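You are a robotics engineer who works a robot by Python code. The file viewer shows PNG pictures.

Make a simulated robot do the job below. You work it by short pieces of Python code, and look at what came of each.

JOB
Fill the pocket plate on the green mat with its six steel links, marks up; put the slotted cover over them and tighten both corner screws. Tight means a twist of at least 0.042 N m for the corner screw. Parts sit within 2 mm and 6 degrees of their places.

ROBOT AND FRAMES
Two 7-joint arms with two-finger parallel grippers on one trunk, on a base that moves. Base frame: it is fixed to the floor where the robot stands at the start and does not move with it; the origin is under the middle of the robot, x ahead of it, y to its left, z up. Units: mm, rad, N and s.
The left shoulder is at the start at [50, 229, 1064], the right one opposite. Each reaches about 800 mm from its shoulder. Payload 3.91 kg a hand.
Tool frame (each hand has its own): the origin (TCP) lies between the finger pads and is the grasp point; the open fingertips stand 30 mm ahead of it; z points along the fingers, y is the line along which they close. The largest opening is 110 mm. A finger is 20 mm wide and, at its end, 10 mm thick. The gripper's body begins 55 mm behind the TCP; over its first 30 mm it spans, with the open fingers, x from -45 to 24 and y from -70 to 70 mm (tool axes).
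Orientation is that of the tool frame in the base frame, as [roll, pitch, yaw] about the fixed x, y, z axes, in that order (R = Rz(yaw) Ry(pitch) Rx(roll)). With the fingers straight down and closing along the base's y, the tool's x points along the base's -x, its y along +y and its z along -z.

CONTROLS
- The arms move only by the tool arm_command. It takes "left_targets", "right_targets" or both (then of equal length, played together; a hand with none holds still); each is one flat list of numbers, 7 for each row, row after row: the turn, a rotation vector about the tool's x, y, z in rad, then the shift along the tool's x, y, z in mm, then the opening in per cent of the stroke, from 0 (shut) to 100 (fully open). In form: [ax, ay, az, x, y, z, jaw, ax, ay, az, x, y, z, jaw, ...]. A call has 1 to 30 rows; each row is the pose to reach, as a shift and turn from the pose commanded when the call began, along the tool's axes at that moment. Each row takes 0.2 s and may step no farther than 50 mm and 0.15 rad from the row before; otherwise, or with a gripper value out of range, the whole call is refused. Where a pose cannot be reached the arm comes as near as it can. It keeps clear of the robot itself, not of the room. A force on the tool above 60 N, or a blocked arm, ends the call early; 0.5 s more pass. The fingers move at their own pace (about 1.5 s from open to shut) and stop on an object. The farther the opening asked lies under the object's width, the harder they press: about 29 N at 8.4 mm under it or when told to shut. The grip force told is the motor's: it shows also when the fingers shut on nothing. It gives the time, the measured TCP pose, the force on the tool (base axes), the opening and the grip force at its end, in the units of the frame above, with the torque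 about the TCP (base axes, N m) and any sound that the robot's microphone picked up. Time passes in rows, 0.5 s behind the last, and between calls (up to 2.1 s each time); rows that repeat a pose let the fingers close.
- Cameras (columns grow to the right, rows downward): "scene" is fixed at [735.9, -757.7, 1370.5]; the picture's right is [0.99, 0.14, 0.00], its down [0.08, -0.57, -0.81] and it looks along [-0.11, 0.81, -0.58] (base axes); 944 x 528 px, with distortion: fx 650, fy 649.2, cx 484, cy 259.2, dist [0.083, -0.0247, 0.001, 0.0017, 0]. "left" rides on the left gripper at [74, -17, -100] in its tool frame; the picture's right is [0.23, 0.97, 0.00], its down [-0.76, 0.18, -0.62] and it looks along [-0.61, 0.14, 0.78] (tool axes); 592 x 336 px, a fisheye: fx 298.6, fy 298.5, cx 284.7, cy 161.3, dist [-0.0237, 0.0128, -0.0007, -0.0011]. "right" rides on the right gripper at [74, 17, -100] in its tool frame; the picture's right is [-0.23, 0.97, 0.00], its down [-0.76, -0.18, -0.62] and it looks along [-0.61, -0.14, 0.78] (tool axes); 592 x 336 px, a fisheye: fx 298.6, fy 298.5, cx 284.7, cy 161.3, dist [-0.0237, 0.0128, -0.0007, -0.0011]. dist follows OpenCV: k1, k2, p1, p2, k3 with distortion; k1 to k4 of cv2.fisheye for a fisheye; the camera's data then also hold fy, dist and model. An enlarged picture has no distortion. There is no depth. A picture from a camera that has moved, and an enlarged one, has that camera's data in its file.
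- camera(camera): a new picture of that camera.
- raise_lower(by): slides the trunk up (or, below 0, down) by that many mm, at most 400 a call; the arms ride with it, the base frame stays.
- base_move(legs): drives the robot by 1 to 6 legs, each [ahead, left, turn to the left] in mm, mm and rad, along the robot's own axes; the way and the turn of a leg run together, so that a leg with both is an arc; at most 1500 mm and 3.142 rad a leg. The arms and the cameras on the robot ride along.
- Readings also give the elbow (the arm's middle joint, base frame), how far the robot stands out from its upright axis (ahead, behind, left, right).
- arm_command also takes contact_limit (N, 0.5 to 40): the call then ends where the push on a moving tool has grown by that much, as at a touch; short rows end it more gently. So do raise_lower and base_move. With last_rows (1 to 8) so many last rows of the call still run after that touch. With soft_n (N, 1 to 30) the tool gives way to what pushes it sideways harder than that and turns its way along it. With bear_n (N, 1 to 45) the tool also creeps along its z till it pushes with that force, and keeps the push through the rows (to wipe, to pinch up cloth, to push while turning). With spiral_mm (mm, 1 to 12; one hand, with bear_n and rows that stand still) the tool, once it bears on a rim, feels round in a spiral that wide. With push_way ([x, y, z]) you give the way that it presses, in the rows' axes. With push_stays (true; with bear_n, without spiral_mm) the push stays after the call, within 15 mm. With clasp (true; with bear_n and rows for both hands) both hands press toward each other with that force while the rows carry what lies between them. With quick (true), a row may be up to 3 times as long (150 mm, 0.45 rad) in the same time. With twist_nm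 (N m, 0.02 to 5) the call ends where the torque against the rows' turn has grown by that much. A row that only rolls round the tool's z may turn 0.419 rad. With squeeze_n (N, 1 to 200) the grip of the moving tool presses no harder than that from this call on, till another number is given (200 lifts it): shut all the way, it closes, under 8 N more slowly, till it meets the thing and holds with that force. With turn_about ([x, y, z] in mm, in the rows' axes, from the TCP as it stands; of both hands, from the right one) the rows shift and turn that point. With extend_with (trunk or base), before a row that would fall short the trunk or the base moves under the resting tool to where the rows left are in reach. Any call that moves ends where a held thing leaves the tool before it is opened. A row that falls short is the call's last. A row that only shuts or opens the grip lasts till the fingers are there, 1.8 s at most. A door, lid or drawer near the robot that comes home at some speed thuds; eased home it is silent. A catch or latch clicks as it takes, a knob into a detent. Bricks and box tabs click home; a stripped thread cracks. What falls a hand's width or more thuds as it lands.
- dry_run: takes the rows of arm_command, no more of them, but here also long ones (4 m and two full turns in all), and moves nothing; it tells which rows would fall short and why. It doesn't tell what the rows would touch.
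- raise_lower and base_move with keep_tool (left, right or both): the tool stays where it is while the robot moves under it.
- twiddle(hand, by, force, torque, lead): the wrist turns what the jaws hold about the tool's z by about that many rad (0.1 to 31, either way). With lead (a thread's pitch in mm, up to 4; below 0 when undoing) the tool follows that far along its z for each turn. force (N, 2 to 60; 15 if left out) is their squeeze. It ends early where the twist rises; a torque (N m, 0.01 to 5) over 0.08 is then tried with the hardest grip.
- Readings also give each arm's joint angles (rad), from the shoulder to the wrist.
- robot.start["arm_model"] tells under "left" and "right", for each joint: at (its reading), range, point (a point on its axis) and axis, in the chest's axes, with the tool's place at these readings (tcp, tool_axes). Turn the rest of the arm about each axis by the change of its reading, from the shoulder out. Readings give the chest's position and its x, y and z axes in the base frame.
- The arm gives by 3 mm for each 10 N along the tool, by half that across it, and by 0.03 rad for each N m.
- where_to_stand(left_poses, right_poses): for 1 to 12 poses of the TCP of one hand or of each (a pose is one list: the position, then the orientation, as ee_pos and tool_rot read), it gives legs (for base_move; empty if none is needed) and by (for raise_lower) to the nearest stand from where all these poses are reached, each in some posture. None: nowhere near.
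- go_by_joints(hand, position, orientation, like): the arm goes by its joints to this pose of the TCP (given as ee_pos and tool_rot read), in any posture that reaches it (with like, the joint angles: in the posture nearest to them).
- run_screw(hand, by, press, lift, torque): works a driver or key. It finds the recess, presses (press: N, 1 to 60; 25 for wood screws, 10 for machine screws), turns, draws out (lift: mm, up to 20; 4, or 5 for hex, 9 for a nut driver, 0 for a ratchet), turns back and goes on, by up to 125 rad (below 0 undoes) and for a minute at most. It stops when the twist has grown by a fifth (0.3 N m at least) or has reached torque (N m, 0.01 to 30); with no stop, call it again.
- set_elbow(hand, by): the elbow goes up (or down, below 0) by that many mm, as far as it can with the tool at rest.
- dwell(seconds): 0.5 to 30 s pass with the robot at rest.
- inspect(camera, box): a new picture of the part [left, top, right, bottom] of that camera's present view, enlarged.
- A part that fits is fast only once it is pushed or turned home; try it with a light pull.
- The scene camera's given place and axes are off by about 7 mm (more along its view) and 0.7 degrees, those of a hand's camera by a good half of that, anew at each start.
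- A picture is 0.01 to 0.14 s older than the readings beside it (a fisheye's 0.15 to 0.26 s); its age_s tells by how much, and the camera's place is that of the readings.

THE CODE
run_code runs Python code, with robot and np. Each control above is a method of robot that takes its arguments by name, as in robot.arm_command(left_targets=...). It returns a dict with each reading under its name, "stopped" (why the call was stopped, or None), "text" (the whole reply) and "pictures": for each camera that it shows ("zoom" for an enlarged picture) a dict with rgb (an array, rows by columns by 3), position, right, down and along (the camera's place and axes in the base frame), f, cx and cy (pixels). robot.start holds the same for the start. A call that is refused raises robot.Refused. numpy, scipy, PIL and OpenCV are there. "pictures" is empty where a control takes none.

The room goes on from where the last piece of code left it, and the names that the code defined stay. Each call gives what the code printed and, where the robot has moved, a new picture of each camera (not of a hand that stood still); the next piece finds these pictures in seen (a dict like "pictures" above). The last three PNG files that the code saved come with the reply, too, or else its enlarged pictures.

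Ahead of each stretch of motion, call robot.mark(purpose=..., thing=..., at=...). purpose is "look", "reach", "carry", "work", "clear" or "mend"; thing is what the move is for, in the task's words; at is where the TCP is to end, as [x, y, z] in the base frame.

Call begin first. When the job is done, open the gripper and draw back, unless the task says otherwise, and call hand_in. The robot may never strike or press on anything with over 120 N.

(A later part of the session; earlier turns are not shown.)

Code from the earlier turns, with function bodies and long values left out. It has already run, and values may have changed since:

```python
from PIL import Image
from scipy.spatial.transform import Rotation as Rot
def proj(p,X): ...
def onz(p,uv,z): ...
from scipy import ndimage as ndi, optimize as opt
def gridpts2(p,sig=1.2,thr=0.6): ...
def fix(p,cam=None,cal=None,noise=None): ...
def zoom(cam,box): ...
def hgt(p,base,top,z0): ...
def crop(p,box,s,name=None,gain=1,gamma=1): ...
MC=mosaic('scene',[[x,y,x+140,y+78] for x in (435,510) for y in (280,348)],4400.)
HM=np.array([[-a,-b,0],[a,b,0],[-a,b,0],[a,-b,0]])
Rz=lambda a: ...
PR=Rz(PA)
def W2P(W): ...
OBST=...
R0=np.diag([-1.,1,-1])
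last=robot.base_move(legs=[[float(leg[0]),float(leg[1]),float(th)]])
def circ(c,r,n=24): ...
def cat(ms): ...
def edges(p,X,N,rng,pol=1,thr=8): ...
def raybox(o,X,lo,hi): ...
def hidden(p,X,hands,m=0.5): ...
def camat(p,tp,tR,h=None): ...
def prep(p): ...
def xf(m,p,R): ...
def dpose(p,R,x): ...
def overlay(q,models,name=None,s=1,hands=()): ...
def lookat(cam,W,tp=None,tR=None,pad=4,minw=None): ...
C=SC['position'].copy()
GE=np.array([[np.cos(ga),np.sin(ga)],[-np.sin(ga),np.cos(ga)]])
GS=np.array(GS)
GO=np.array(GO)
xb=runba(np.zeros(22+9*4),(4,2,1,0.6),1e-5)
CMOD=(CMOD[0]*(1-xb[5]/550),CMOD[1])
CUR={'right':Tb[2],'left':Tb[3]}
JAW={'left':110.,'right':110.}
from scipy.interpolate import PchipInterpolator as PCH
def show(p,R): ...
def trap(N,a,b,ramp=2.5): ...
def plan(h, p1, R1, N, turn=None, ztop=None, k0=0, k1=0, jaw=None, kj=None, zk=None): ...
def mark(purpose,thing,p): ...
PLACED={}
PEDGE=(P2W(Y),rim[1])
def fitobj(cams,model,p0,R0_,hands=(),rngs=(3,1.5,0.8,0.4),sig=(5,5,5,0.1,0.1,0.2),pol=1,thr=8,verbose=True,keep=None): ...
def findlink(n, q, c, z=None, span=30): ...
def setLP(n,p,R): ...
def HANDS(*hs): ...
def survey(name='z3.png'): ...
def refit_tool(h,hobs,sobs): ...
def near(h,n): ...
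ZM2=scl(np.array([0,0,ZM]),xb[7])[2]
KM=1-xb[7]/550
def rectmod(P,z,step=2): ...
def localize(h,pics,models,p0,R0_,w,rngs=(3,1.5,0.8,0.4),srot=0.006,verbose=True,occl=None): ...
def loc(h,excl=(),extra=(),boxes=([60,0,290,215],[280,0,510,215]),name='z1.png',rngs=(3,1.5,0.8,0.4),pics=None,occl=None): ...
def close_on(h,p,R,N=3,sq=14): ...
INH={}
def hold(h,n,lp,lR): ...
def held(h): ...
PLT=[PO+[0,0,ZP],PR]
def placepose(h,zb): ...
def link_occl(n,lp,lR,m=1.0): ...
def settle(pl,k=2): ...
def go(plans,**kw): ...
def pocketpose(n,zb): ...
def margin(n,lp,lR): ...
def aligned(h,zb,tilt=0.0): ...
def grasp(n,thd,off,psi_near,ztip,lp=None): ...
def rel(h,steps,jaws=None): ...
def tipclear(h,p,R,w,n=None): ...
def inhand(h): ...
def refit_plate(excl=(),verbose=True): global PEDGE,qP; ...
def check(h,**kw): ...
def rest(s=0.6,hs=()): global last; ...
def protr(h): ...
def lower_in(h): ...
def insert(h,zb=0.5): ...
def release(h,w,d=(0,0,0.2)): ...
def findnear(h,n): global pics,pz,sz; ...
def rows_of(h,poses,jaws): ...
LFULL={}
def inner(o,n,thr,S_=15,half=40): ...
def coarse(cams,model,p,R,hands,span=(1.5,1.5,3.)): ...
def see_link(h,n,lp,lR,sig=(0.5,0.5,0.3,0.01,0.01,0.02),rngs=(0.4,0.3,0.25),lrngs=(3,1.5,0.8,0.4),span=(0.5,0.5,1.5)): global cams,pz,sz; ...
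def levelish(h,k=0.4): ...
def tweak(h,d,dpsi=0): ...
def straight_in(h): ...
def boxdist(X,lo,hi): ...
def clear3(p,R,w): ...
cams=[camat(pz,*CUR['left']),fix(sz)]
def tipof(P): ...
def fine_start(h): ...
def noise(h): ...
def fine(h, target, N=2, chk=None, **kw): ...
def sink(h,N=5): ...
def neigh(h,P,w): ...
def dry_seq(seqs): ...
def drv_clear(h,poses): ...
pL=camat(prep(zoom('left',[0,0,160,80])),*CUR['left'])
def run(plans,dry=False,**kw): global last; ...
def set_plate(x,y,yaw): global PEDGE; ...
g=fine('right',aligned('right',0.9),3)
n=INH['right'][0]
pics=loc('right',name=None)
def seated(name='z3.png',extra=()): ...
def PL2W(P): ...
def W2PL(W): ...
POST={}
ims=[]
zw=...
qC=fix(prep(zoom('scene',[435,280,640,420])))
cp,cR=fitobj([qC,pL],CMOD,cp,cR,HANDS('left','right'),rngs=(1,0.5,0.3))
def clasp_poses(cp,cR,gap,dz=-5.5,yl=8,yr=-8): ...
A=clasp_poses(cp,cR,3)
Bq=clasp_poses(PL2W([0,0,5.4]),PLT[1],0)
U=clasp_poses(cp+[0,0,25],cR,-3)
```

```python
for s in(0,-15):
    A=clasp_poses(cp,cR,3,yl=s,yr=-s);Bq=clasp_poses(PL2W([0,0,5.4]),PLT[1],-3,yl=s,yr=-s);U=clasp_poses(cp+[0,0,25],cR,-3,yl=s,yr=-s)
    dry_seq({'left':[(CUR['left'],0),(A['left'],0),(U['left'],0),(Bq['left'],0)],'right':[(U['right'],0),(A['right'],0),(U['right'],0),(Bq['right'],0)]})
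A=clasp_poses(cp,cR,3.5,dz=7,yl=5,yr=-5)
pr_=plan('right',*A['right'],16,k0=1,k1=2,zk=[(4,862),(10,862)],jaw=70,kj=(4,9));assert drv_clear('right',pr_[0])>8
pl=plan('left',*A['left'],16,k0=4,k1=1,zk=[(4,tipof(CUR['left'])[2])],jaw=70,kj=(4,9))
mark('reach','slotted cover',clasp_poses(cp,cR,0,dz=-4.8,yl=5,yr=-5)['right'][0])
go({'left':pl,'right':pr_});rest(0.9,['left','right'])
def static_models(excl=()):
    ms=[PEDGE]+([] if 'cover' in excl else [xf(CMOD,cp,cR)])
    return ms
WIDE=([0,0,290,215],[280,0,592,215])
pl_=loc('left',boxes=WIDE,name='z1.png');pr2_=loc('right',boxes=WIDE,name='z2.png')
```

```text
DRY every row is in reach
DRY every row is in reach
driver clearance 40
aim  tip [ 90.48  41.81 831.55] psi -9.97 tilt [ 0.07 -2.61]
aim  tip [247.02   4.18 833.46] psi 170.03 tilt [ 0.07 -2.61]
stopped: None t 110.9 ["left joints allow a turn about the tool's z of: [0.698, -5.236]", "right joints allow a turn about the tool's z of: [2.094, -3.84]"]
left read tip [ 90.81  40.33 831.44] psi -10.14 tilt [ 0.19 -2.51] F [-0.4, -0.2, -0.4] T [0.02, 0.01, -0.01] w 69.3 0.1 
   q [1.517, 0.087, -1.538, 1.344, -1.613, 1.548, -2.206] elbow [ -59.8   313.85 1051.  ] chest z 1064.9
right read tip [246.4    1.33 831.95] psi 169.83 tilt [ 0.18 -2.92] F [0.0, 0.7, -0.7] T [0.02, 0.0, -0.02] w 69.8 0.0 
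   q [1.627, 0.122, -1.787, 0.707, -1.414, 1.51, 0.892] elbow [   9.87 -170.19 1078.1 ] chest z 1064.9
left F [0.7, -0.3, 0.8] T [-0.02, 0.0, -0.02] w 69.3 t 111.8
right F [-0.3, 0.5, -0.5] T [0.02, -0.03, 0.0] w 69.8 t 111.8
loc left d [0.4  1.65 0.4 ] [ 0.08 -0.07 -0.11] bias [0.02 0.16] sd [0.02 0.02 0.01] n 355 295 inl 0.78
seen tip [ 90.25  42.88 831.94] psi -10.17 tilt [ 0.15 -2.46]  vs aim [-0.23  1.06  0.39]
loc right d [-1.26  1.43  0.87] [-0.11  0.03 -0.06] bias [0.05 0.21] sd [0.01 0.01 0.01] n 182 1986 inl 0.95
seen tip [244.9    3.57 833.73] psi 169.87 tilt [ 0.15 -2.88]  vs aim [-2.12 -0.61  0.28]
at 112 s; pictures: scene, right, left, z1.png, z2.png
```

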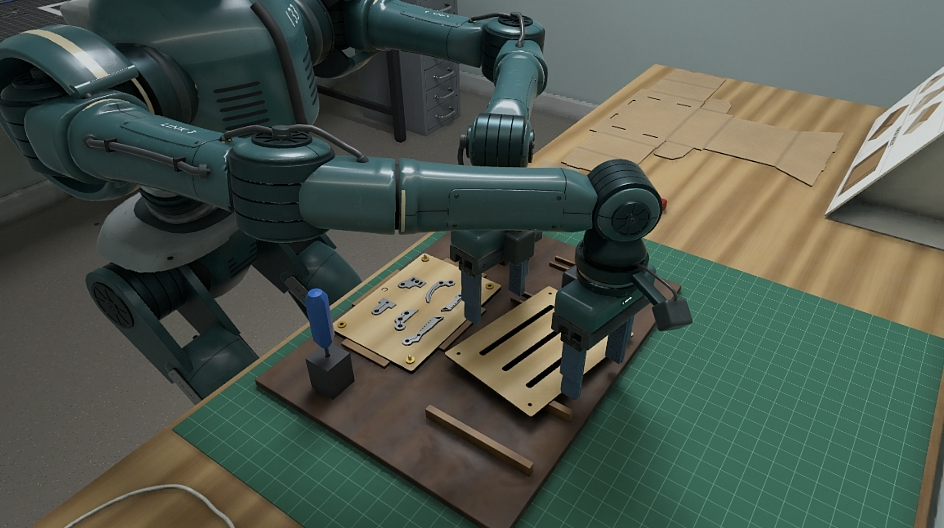

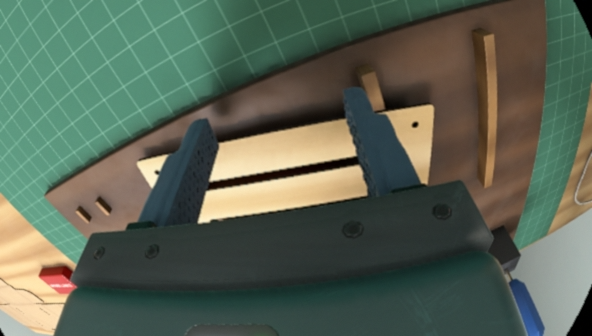

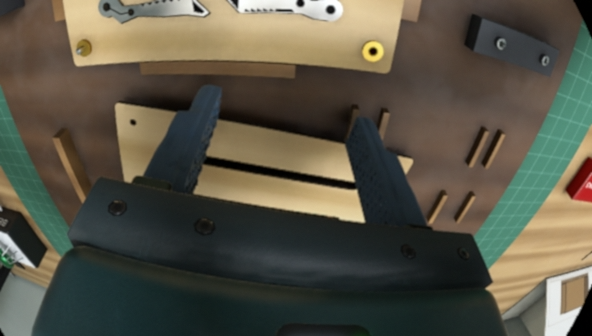

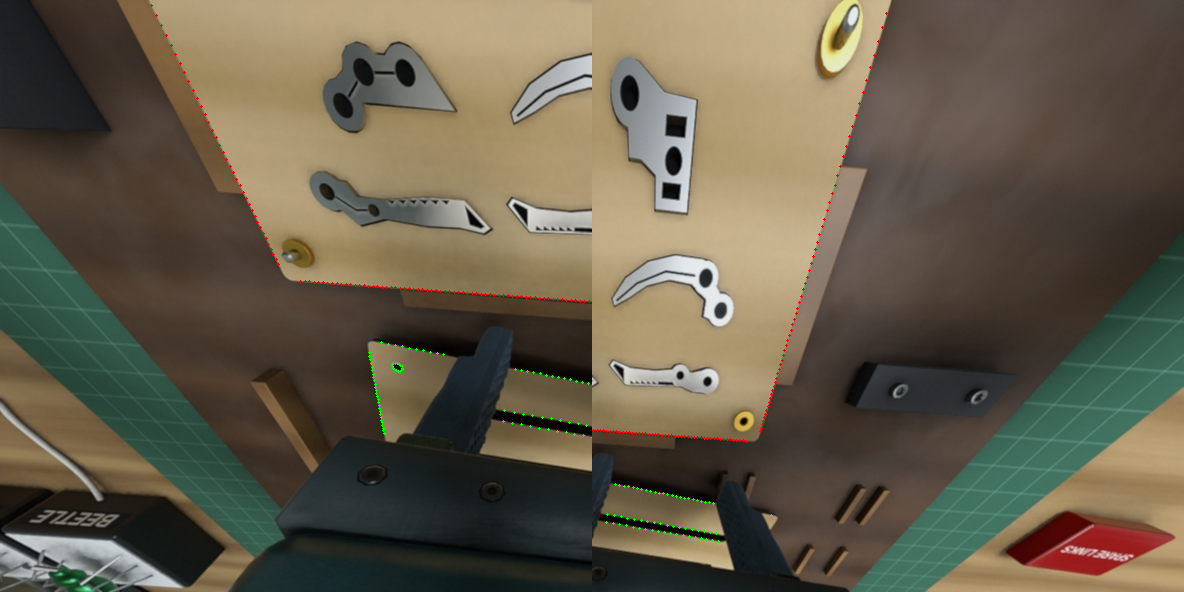

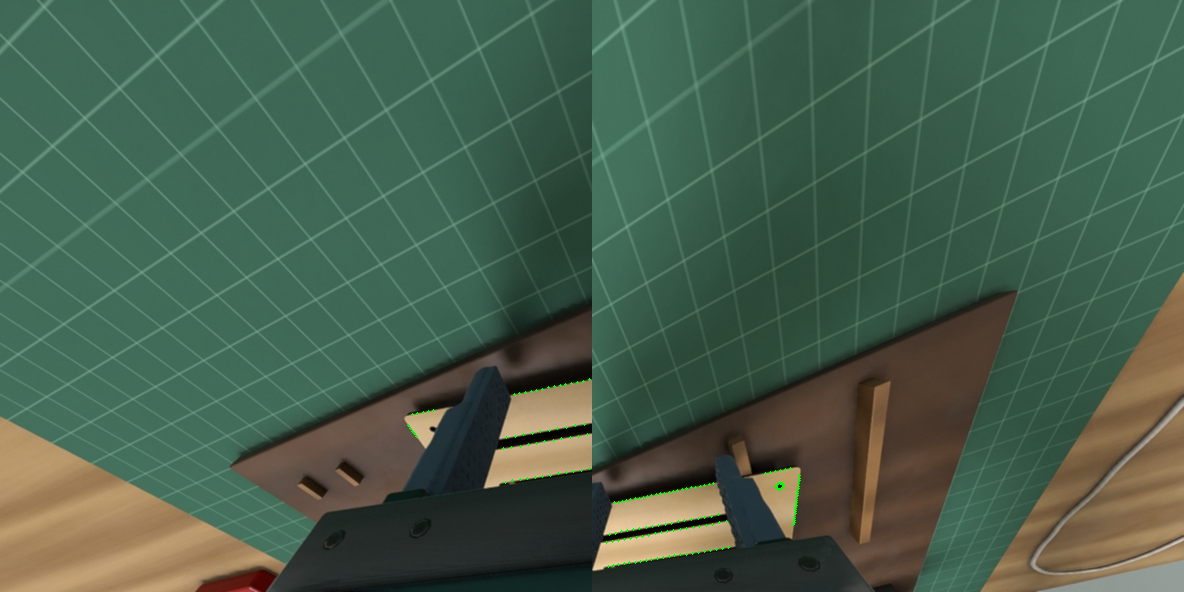

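```python
A=clasp_poses(cp,cR,1.5,dz=-5.2,yl=2,yr=-2)
pls={h:plan(h,*A[h],6,k1=3,jaw=50,kj=(0,2),zk=[(2,tipof(CUR[h])[2]-2)]) for h in A}
go(pls,contact_limit=6);rest(0.8,['left','right'])
F0={h:np.array(last[h+'_contact_force']) for h in A}
MID=([60,20,290,215],[280,20,510,215])
def incover():
    for h in('left','right'):
        tp,tR=CUR[h];w=last[h+'_grip_width'];print(h,'finger edges in cover frame',(tp+np.array([[-10,s*(w/2+5),30] for s in(1,-1)])@tR.T-cp)@cR)
pl_=loc('left',boxes=MID,name='z1.png');pr2_=loc('right',boxes=MID,name='z2.png');incover()
```

```text
aim  tip [ 91.95  37.96 819.52] psi -9.97 tilt [ 0.07 -2.61]
aim  tip [245.58   6.92 821.12] psi 170.03 tilt [ 0.07 -2.61]
stopped: None t 113.5 ["left joints allow a turn about the tool's z of: [0.698, -5.236]", "right joints allow a turn about the tool's z of: [2.094, -3.84]"]
left read tip [ 92.4   35.87 818.63] psi -10.03 tilt [ 0.2  -2.51] F [-0.2, -1.0, -1.0] T [0.0, 0.0, 0.0] w 50.4 0.0 
   q [1.497, 0.068, -1.552, 1.318, -1.628, 1.527, -2.21] elbow [ -56.98  306.66 1042.  ] chest z 1064.8
right read tip [247.52   4.42 820.12] psi 169.72 tilt [ 0.17 -2.28] F [0.2, -0.3, -0.3] T [-0.02, -0.01, 0.05] w 50.0 0.0 
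   q [1.604, 0.119, -1.787, 0.702, -1.419, 1.484, 0.892] elbow [  10.99 -166.31 1069.4 ] chest z 1064.8
left F [0.6, -0.3, 0.0] T [0.0, -0.01, 0.01] w 50.4 t 114.3
right F [0.0, -0.1, 0.3] T [-0.03, 0.0, -0.02] w 50.0 t 114.3
loc left d [0.15 0.32 0.19] [ 0.07 -0.04 -0.11] bias [-0.03  0.08] sd [0.02 0.02 0.02] n 254 31 inl 0.92
seen tip [ 92.21  37.33 819.36] psi -10.11 tilt [ 0.13 -2.48]  vs aim [ 0.27 -0.63 -0.15]
loc right d [-0.92  0.6   0.69] [ 0.08 -0.2  -0.1 ] bias [0.05 0.07] sd [0.03 0.02 0.02] n 132 760 inl 0.97
seen tip [245.43   6.01 821.3 ] psi 169.83 tilt [ 0.26 -2.28]  vs aim [-0.16 -0.91  0.19]
left finger edges in cover frame [[-67.91  31.61  -5.3 ]
 [-68.05 -28.79  -5.45]]
right finger edges in cover frame [[ 68.25 -32.89  -5.27]
 [ 68.46  27.1   -4.89]]
at 114 s; pictures: scene, right, left, z1.png, z2.png
```

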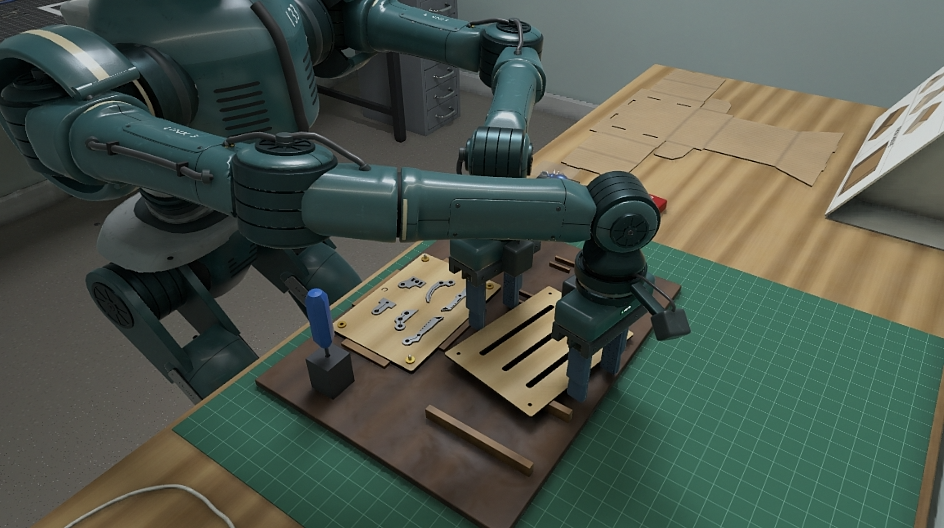

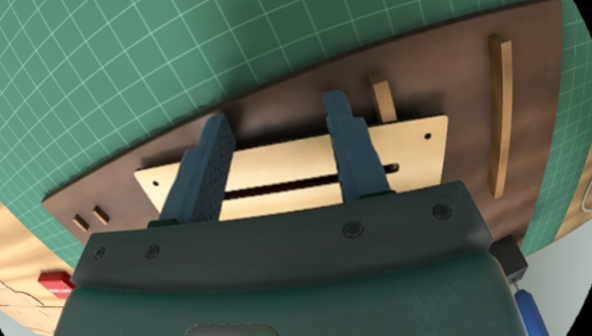

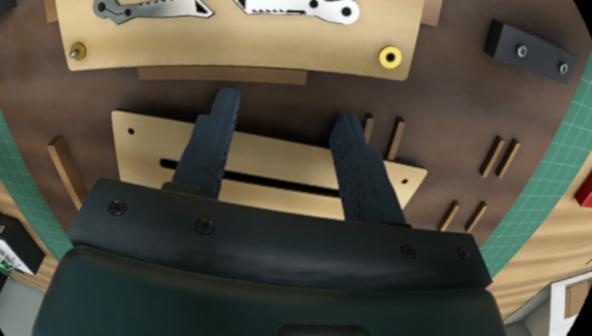

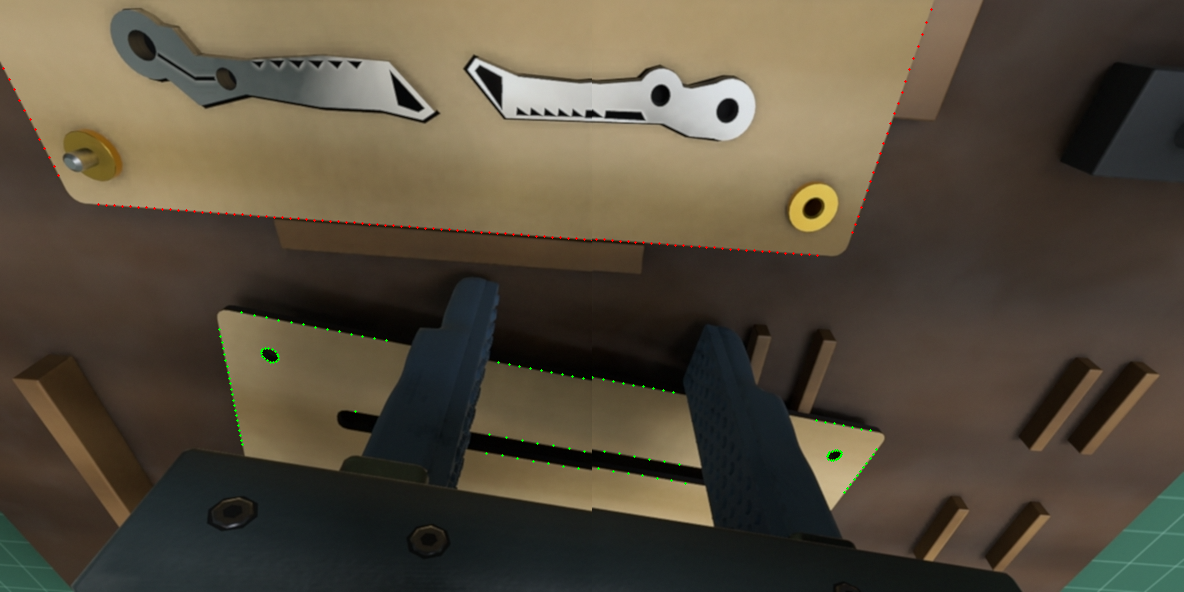

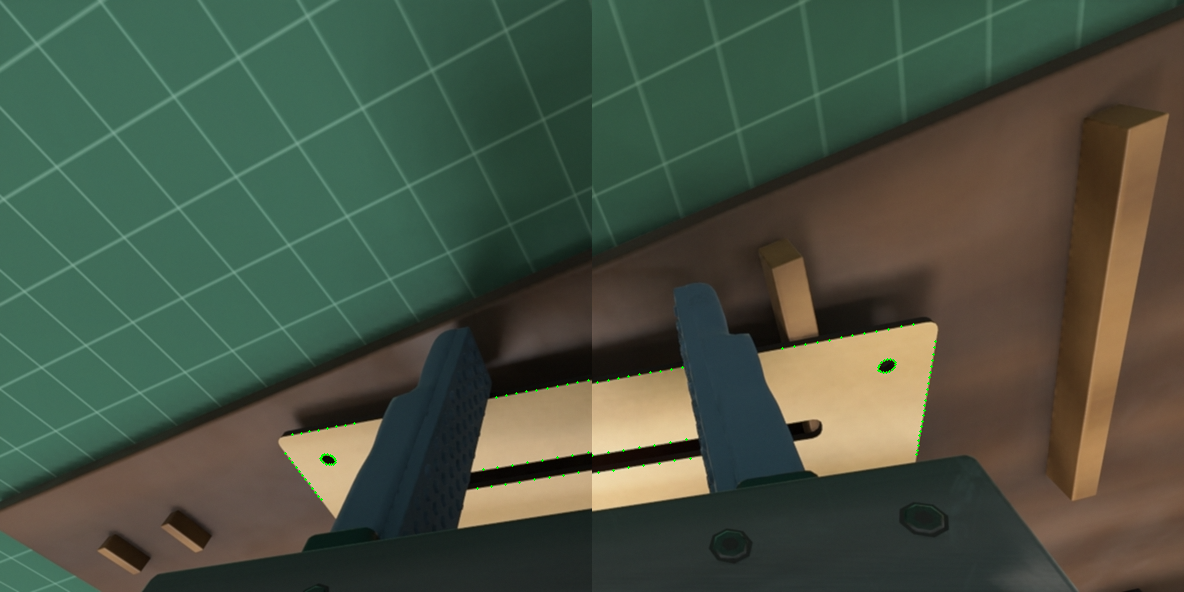

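```python
BOTH=('left','right')
def forces():
    for h in BOTH: print(h,'F in cover axes',np.array(last[h+'_contact_force'])@cR,'T',np.array(last[h+'_ft_torque'])@cR)
def squeeze(dl,dr,N=3):
    run({h:plan(h,CUR[h][0]+cR@[d,0,0],CUR[h][1],N) for h,d in(('left',dl),('right',-dr))});rest(0.8);forces()
mark('carry','slotted cover',clasp_poses(PL2W([-0.5,0.36,5.6]),PLT[1],0,dz=-5.2,yl=2,yr=-2)['right'][0])
squeeze(2.9,3.1)
```

```text
aim  tip [ 95.07  36.83 819.39] psi -10.11 tilt [ 0.13 -2.48]
aim  tip [242.38   6.55 821.27] psi 169.83 tilt [ 0.26 -2.28]
stopped: None t 115.1 ["left joints allow a turn about the tool's z of: [0.698, -5.236]", "right joints allow a turn about the tool's z of: [2.094, -3.84]"]
left read tip [ 92.51  35.74 819.03] psi -10.14 tilt [ 0.08 -2.49] F [-1.7, 0.9, -0.1] T [0.0, 0.07, 0.0] w 50.4 0.0 
   q [1.497, 0.063, -1.55, 1.306, -1.627, 1.527, -2.218] elbow [ -58.33  305.78 1042.9 ] chest z 1064.9
right read tip [246.3    4.93 821.83] psi 169.72 tilt [ 0.23 -2.29] F [2.1, -1.8, 0.7] T [-0.06, -0.04, 0.08] w 50.0 0.1 
   q [1.607, 0.124, -1.789, 0.721, -1.421, 1.482, 0.904] elbow [   8.48 -166.64 1071.3 ] chest z 1064.9
left F in cover axes [-2.14  0.59 -0.75] T [0.05 0.06 0.02]
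right F in cover axes [ 2.79 -1.82  0.19] T [-0.01 -0.07  0.04]
at 116 s; pictures: scene
```

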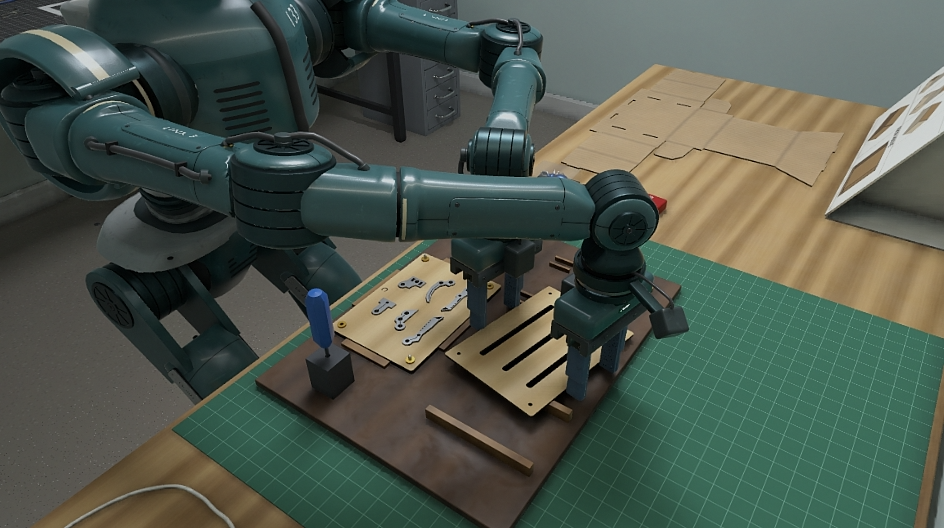

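```python
squeeze(1.7,1.7)
def see_cover(sig=(3,3,3,0.03,0.03,0.03),boxes=MID,rngs=(2,1,0.5,0.3),extra_occl=True):
    global cp,cR,cams
    def occl(q,X):
        o=(q['position']-cp)@cR;return raybox(o,(X-cp)@cR,[-69,-97,-5],[69,97,1])
    cams=[]
    for h in BOTH: cams+=[camat(p,*CUR[h]) for p in loc(h,excl=['cover'],boxes=boxes,name=None,occl=occl)]
    qC=fix(lookat('scene',xf(CMOD,cp,cR)[0],pad=8));cams.append(qC)
    cp,cR=fitobj(cams,CMOD,cp,cR,HANDS(*BOTH),rngs=rngs,sig=sig,thr=15)
    Image.fromarray(np.vstack([np.hstack([overlay(q,[xf(CMOD,cp,cR),PEDGE],hands=HANDS(*BOTH)) for q in cams[i:i+2]]) for i in(0,2)])).resize((900,900)).save('z1.png')
    overlay(qC,[xf(CMOD,cp,cR)],'z2.png',1.3,HANDS(*BOTH));incover()
see_cover()
```

```text
aim  tip [ 96.74  36.53 819.41] psi -10.11 tilt [ 0.13 -2.48]
aim  tip [240.7    6.84 821.26] psi 169.83 tilt [ 0.26 -2.28]
stopped: None t 116.7 ["left joints allow a turn about the tool's z of: [0.698, -5.236]", "right joints allow a turn about the tool's z of: [2.094, -3.84]"]
left read tip [ 92.64  35.7  818.82] psi -10.25 tilt [-0.2  -2.39] F [-6.2, 6.4, 2.9] T [0.12, 0.16, -0.02] w 50.4 0.0 
   q [1.497, 0.059, -1.55, 1.295, -1.621, 1.532, -2.225] elbow [ -59.18  301.81 1042.  ] chest z 1064.9
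right read tip [244.94   4.52 821.33] psi 169.71 tilt [ 0.72 -2.44] F [7.0, -5.3, 0.2] T [-0.18, -0.15, 0.03] w 49.8 0.2 
   q [1.609, 0.131, -1.791, 0.738, -1.426, 1.475, 0.916] elbow [  11.18 -169.22 1070.2 ] chest z 1064.9
left F in cover axes [-8.54  0.98  2.62] T [ 0.01  0.16 -0.03]
right F in cover axes [ 7.66 -0.53  0.31] T [-0.06 -0.22  0.04]
loc left d [0.17 1.   0.06] [ 0.17  0.28 -0.02] bias [0.05] sd [0.04 0.03 0.04] n 124 26 inl 0.99
seen tip [ 94.22  37.07 819.17] psi -10.19 tilt [-0.42 -2.39]  vs aim [-2.52  0.53 -0.23]
loc right d [1.03 0.85 0.63] [-0.24 -0.37 -0.01] bias [0.05] sd [0.06 0.03 0.07] n 0 746 inl 1.00
seen tip [243.59   6.86 821.87] psi 169.78 tilt [ 0.99 -2.39]  vs aim [2.89 0.02 0.62]
fit [168.96  22.59 825.73] rot [-10.04  -0.4   -2.7 ] d [ 0.2  -0.08  0.22] sd [0.01 0.01 0.01] [0.01 0.01 0.01] bias [0.02 0.1  0.01 0.03 0.02] n [75, 57, 61, 72, 289] inl 0.86
left finger edges in cover frame [[-66.13  31.68  -5.41]
 [-66.28 -28.72  -5.58]]
right finger edges in cover frame [[ 66.06 -32.16  -5.42]
 [ 66.27  27.64  -4.99]]
at 117 s; pictures: scene, z1.png, z2.png
```

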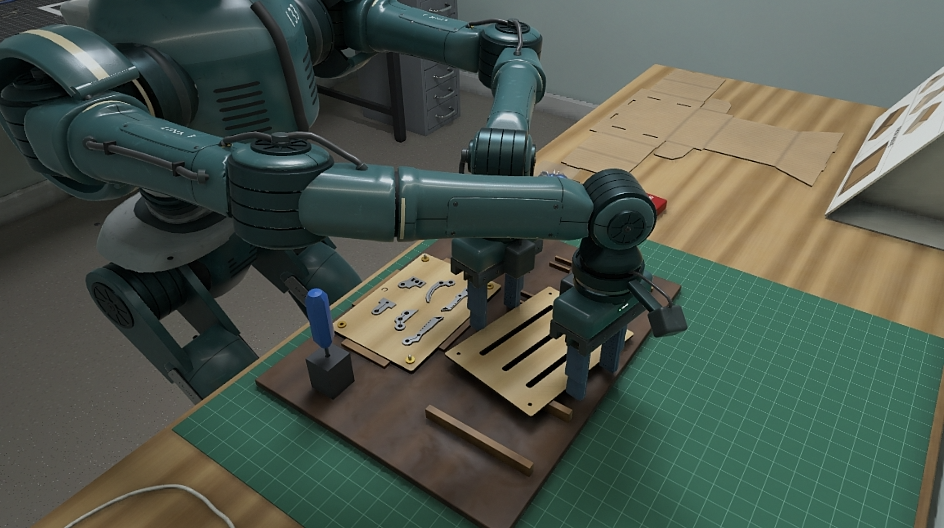

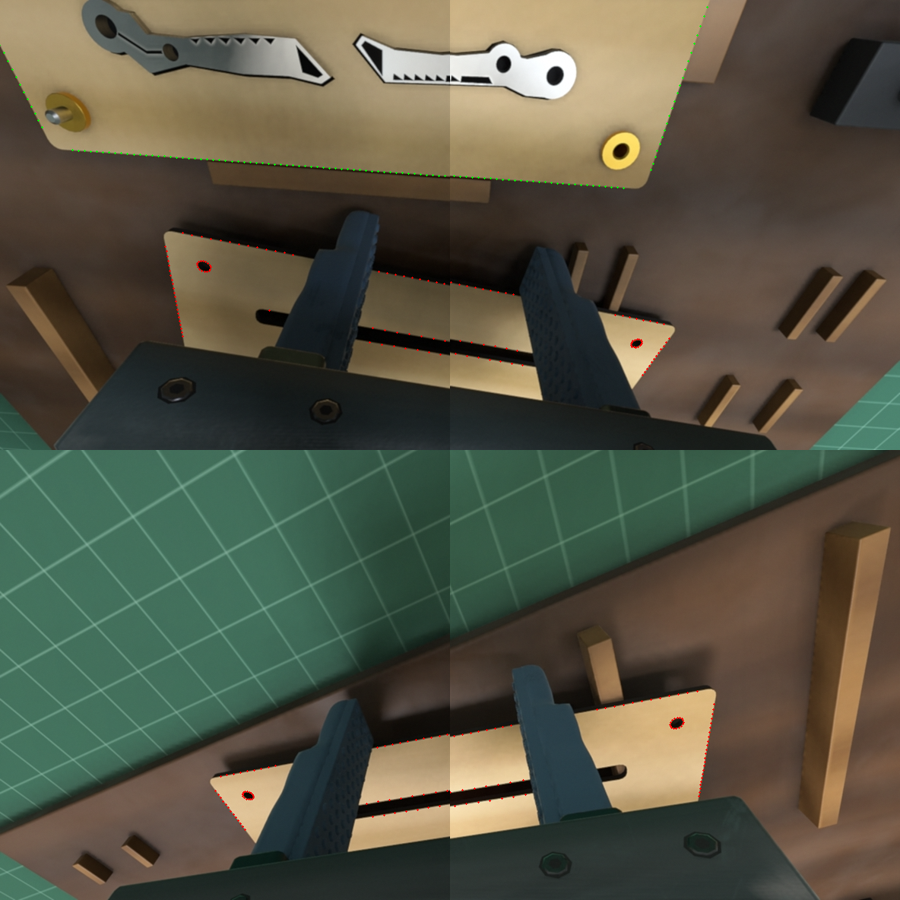

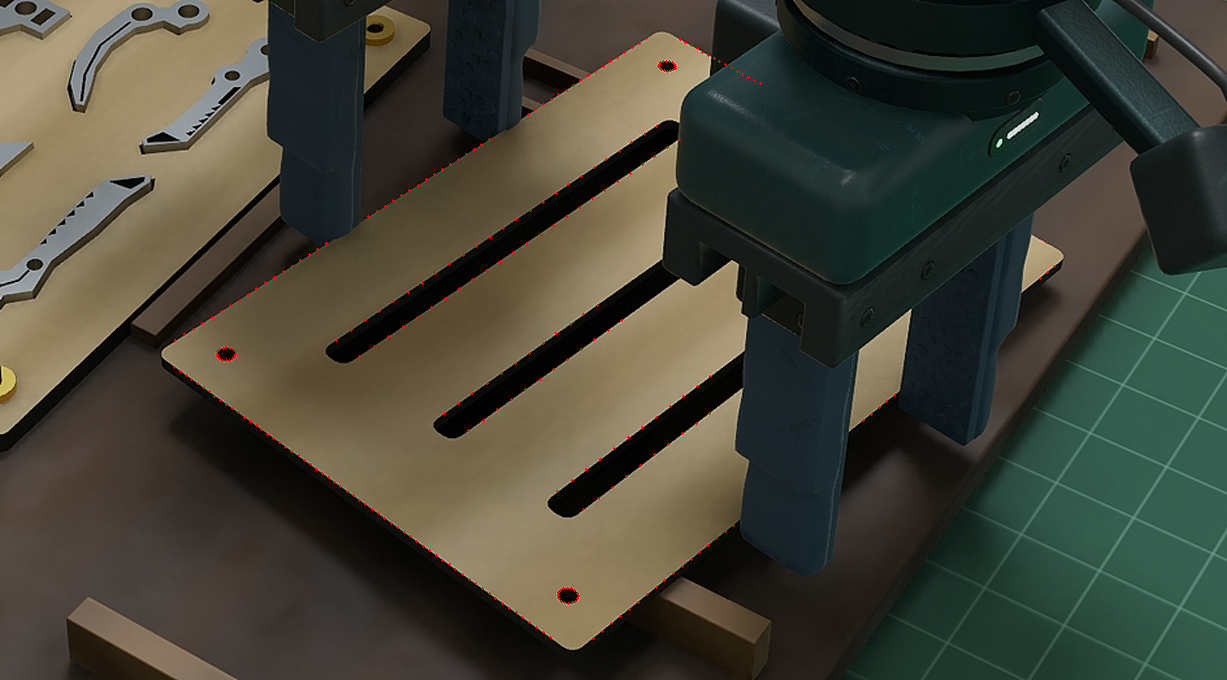

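```python
def cover_plan(p1,R1,N,k0=0,k1=0,zk=None,sq=0.):
    s=trap(N,k0,N-k1,(N-k0-k1)/2.5);v=Rot.from_matrix(R1@cR.T).as_rotvec();i=np.arange(1,N+1)
    z=PCH([-1,0]+[k for k,_ in zk]+[N,N+1],[cp[2]]*2+[q for _,q in zk]+[p1[2]]*2)(i) if zk else cp[2]+(p1[2]-cp[2])*trap(N,0,N,N/2.5)
    out={}
    for h,sg in(('left',1),('right',-1)):
        tp,tR=CUR[h];ps=[]
        for k in range(N):
            dR=Rot.from_rotvec(v*s[k]).as_matrix();c=cp+(p1-cp)*s[k];c[2]=z[k]
            ps.append((c+dR@(tp-cp+cR@[sg*sq,0,0]),dR@tR))
        out[h]=(ps,[JAW[h]]*N)
    return out
def cover_move(p1,R1,N,kw={},**k):
    global cp,cR
    go(cover_plan(p1,R1,N,**k),**kw)
    if not last['stopped']: cp,cR=np.array(p1),R1
    rest(0.9);forces()
cover_move(cp+[0,0,18],PR@Rz(np.radians(-10)),7,k0=3,zk=[(1,cp[2])],sq=1.2)
see_cover()
```

```text
aim  tip [ 95.35  37.1  838.38] psi -10.14 tilt [-0.82  0.31]
aim  tip [242.38   7.32 838.62] psi 169.79 tilt [0.59 0.31]
stopped: None t 119.2 ["left joints allow a turn about the tool's z of: [0.698, -5.236]", "right joints allow a turn about the tool's z of: [2.094, -3.84]"]
left read tip [ 94.45  35.4  836.92] psi -10.07 tilt [-0.78  0.17] F [-8.1, 6.2, -1.4] T [0.16, 0.23, -0.1] w 50.5 0.2 
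   q [1.538, 0.028, -1.546, 1.264, -1.599, 1.592, -2.222] elbow [ -58.75  293.35 1052.9 ] chest z 1064.8
right read tip [244.92   4.93 836.92] psi 169.85 tilt [0.54 0.4 ] F [8.3, -5.5, -1.2] T [-0.14, -0.22, 0.04] w 49.8 0.9 
   q [1.632, 0.169, -1.761, 0.775, -1.401, 1.477, 0.915] elbow [  11.7  -181.53 1080.9 ] chest z 1064.8
left F in cover axes [-10.12  -0.17  -0.9 ] T [ 0.    0.24 -0.1 ]
right F in cover axes [10.44 -0.1  -0.5 ] T [ 0.02 -0.23  0.04]
loc left d [-0.08  1.14 -0.2 ] [-0.1   0.1   0.05] bias [0.03] sd [0.04 0.03 0.04] n 129 104 inl 0.99
seen tip [ 94.29  37.1  837.45] psi -10.06 tilt [-0.85  0.1 ]  vs aim [-1.07  0.   -0.93]
loc right d [0.26 0.65 0.58] [ 0.02 -0.09 -0.04] bias [0.05] sd [0.05 0.03 0.07] n 0 849 inl 1.00
seen tip [243.64   6.85 838.3 ] psi 169.78 tilt [0.64 0.41]  vs aim [ 1.26 -0.46 -0.32]
fit [169.08  22.32 843.16] rot [-10.03  -0.23   0.19] d [ 0.12 -0.27 -0.57] sd [0.01 0.01 0.01] [0.01 0.01 0.01] bias [0.02 0.1  0.01 0.04 0.01] n [76, 56, 61, 72, 275] inl 0.85
left finger edges in cover frame [[-66.22  31.75  -5.78]
 [-66.26 -28.75  -5.49]]
right finger edges in cover frame [[ 66.   -32.14  -5.33]
 [ 66.2   27.66  -5.03]]
at 120 s; pictures: scene, right, left, z1.png, z2.png
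```

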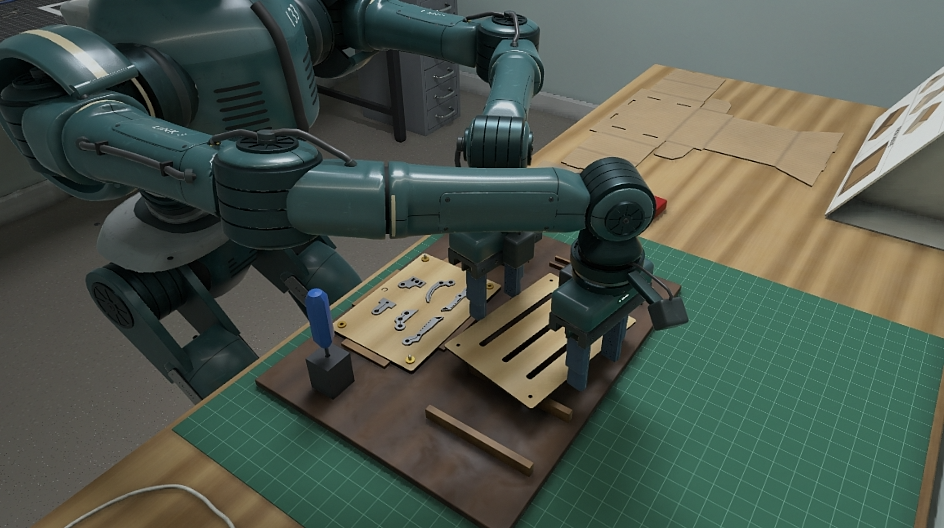

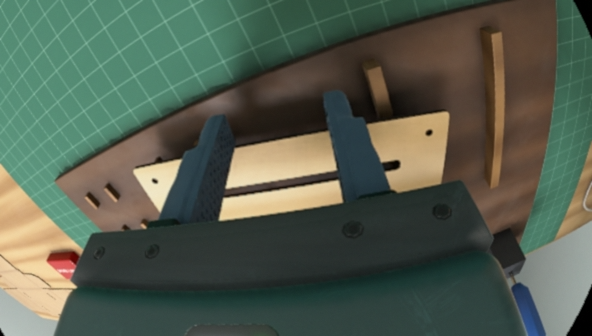

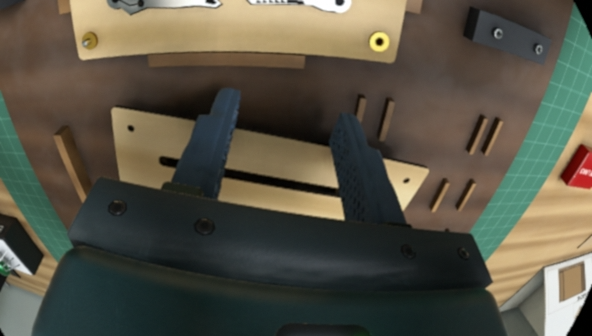

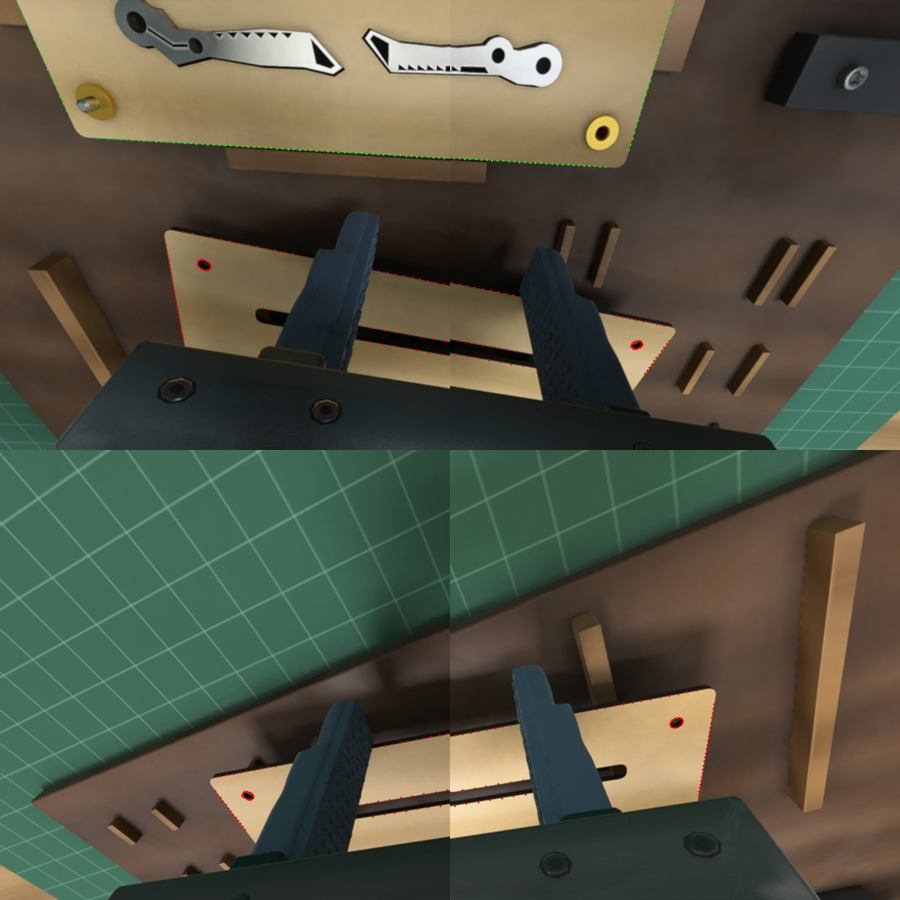

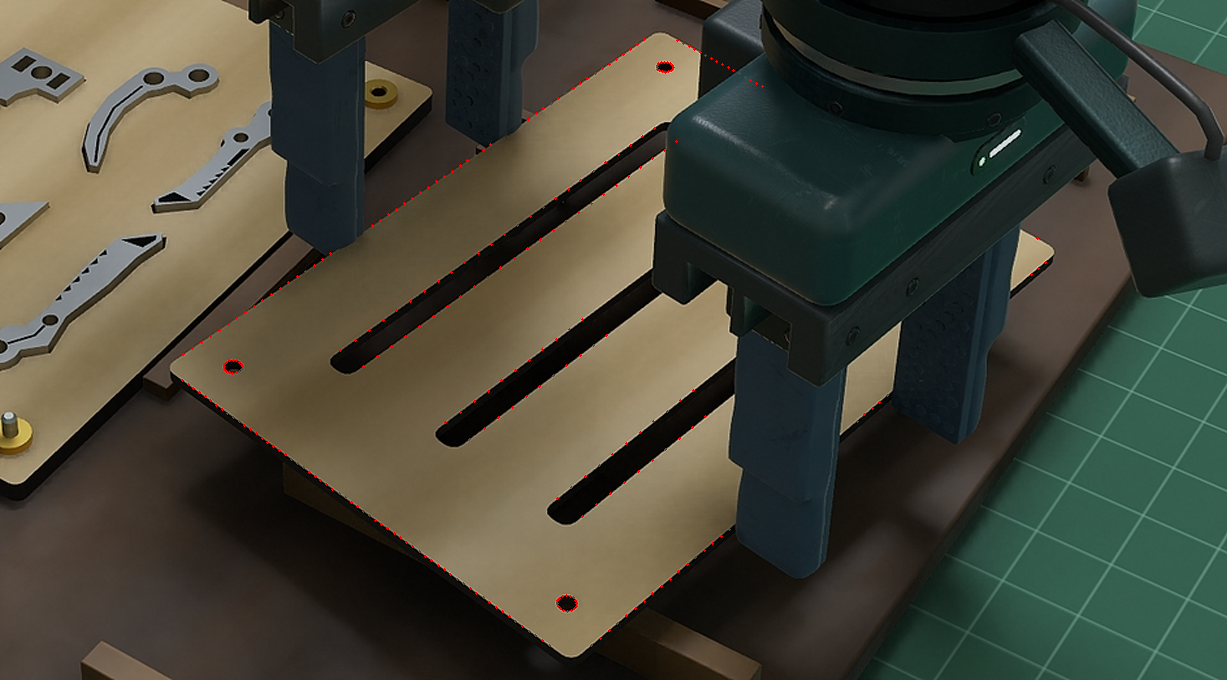

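```python
CTH=3.3
def cover_goal(dz): return PL2W([-0.5,0.36,2.27+CTH+dz])-PLT[1]@[0.08,-0.03,0],PLT[1]
RAILS=cat([rectmod(OBST[6][0],825.1)]+[rectmod(P,818.5) for P,_ in OBST[:6]])
def joint_cover(rngs=(3,1.5,0.8,0.4),boxes=MID,pic=True):
    global cp,cR,cams
    P0=[(cp,cR),CUR['left'],CUR['right']];x=np.zeros(18)
    ps=[(1,prep(zoom('left',b))) for b in boxes]+[(2,prep(zoom('right',b))) for b in boxes];sC=fix(lookat('scene',xf(CMOD,cp,cR)[0],pad=8))
    G_=[(lambda ab:(ab[0][::3],ab[1][::3]))(gridpts2(p,1.5,0.3)) for _,p in ps];ws=[last[h+'_grip_width'] for h in BOTH]
    def state(x):
        T=[dpose(*P0[i],x[6*i:6*i+6]) for i in range(3)];return T,[camat(p,*T[i]) for i,p in ps]+[sC]
    for rng in rngs:
        T,cams=state(x);hs=[(*T[1],ws[0]),(*T[2],ws[1])];data=[];GD=[]
        for j,q in enumerate(cams):
            X,N=xf(CMOD,*T[0]);ok,u,n,sc=edges(q,X,N,rng,thr=15);ok&=~hidden(q,X,hs,1)
            if ok.sum()>3:data.append((j,1,CMOD[0][ok],u[ok],n[ok],sc[ok]))
            if j==len(ps): break
            X,N=PEDGE;ok,u,n,sc=edges(q,X,N,min(rng,1.5),thr=8);ok&=~hidden(q,X,hs,1)&~raybox((q['position']-T[0][0])@T[0][1],(X-T[0][0])@T[0][1],[-67.6,-95.5,-3.6],[67.6,95.5,0.5])
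            if ok.sum()>3:data.append((j,0,X[ok],u[ok],n[ok],sc[ok]))
            a,b=G_[j]
            if len(a)>5:
                Y=onz(q,a,ZM2);t=(onz(q,b,ZM2)-Y)[:,:2];t=abs(t@GE.T)/np.linalg.norm(t,axis=1,keepdims=True);Yp=W2P(Y)
                ok=(t.min(1)<0.1)&(Yp[:,0]>-95)&(abs(Yp[:,1])<330)&((Yp[:,0]<-80)|(Yp[:,0]>262)|(Yp[:,1]>240)|(Yp[:,1]<-198))
                if ok.sum()>3: GD.append((j,a[ok],t.argmin(1)[ok]))
        def res(x):
            T,cs=state(x)
            r=[(((proj(cs[j],X@T[0][1].T+T[0][0]-(PR@[0.1,0,0] if j==len(ps) else 0) if m else X)-u)*n).sum(1)/sc+0.04)/0.1 for j,m,X,u,n,sc in data]
            for j,a,k in GD:
                Y=C+(onz(cs[j],a,ZM2)-C)/KM;u=(Y[:,:2]*GE[k]).sum(1);r.append(((u-GO[k]+GS[k]/2)%GS[k]-GS[k]/2)/0.3)
            r=np.concatenate(r);res.r=r;c=max(1,rng*3)
            return np.r_[np.sign(r)*np.sqrt(np.log1p((r/c)**2)),x/np.tile([2,2,2,.01,.01,.01],3)]
        r=opt.least_squares(res,x,x_scale='jac');x=r.x
    T,cams=state(x);res(x);(cp,cR),CUR['left'],CUR['right']=T
    print('joint: d',x[:3]@PR,'sd',np.sqrt(np.diag(np.linalg.inv(r.jac.T@r.jac)))[:3],'n',[(d[0],d[1],len(d[2])) for d in data],[(d[0],len(d[1])) for d in GD],'inl %.2f'%np.mean(abs(res.r)<1.5))
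    p_s,R_s=fitobj([sC],CMOD,cp,cR,HANDS(*BOTH),rngs=(0.5,0.3),thr=15,verbose=False);print('scene only differs by',(p_s-cp)@PR)
    holes();incover()
    if pic:
        Image.fromarray(np.vstack([np.hstack([overlay(q,[xf(CMOD,cp,cR),PEDGE],hands=HANDS(*BOTH)) for q in cams[i:i+2]]) for i in(0,2)])).save('z1.png')
        overlay(sC,[xf(CMOD,cp,cR),PEDGE],'z2.png',1.3,HANDS(*BOTH))
CH=np.array([[-54.71,-82.63,0],[54.88,82.54,0],[-54.7,82.61,0],[54.87,-82.66,0]])
def holes():
    print('hole minus post (xy, gap under cover):',{k:(W2PL(cp+cR@(c-[0,0,CTH]))-POST[k]).round(2).tolist() for k,c in zip('ABCD',CH)})
cover_move(*cover_goal(10.5),22,k1=1,zk=[(15,cp[2])])
joint_cover()
```

```text
aim  tip [-77.26   2.14 828.22] psi 0.14 tilt [-1.05 -0.28]
aim  tip [ 75.09  -1.17 828.55] psi 179.98 tilt [0.36 0.29]
stopped: None t 124.8 ["left joints allow a turn about the tool's z of: [1.396, -4.538]", "right joints allow a turn about the tool's z of: [1.571, -4.363]"]
left read tip [-78.45  -1.11 825.51] psi 0.30 tilt [-1.2  -0.44] F [-7.9, 4.8, -0.2] T [0.17, 0.22, 0.06] w 50.5 0.4 
   q [1.503, 0.059, -1.569, 1.88, -1.614, 1.58, -1.457] elbow [ -57.69  303.76 1044.6 ] chest z 1064.2
right read tip [ 75.16  -2.18 830.31] psi -179.78 tilt [0.29 0.09] F [8.0, -4.4, 0.3] T [-0.13, -0.2, 0.03] w 49.8 0.8 
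   q [1.726, 0.508, -1.808, 1.742, -1.464, 1.388, 1.346] elbow [  -3.63 -285.55 1103.3 ] chest z 1064.2
left F in cover axes [-9.26  0.09 -0.8 ] T [0.07 0.22 0.04]
right F in cover axes [ 8.61 -1.29 -0.3 ] T [-0.04 -0.22  0.09]
joint: d [ 0.86 -0.46  0.47] sd [0.01 0.02 0.02] n [(0, 1, 75), (0, 0, 23), (1, 1, 57), (1, 0, 12), (2, 1, 59), (2, 0, 30), (3, 1, 73), (3, 0, 31), (4, 1, 229)] [(0, 316), (1, 286), (2, 81)] inl 0.95
scene only differs by [-0.48  0.36 -0.45]
hole minus post (xy, gap under cover): {'A': [1.31, -0.66, 9.6], 'B': [0.64, -0.32, 12.37], 'C': [0.6, -0.64, 8.99], 'D': [1.3, -0.33, 12.97]}
left finger edges in cover frame [[-66.33  31.59  -5.8 ]
 [-66.54 -28.91  -5.46]]
right finger edges in cover frame [[ 66.01 -31.91  -5.36]
 [ 66.23  27.89  -5.05]]
at 126 s; pictures: scene, right, left, z1.png, z2.png
```

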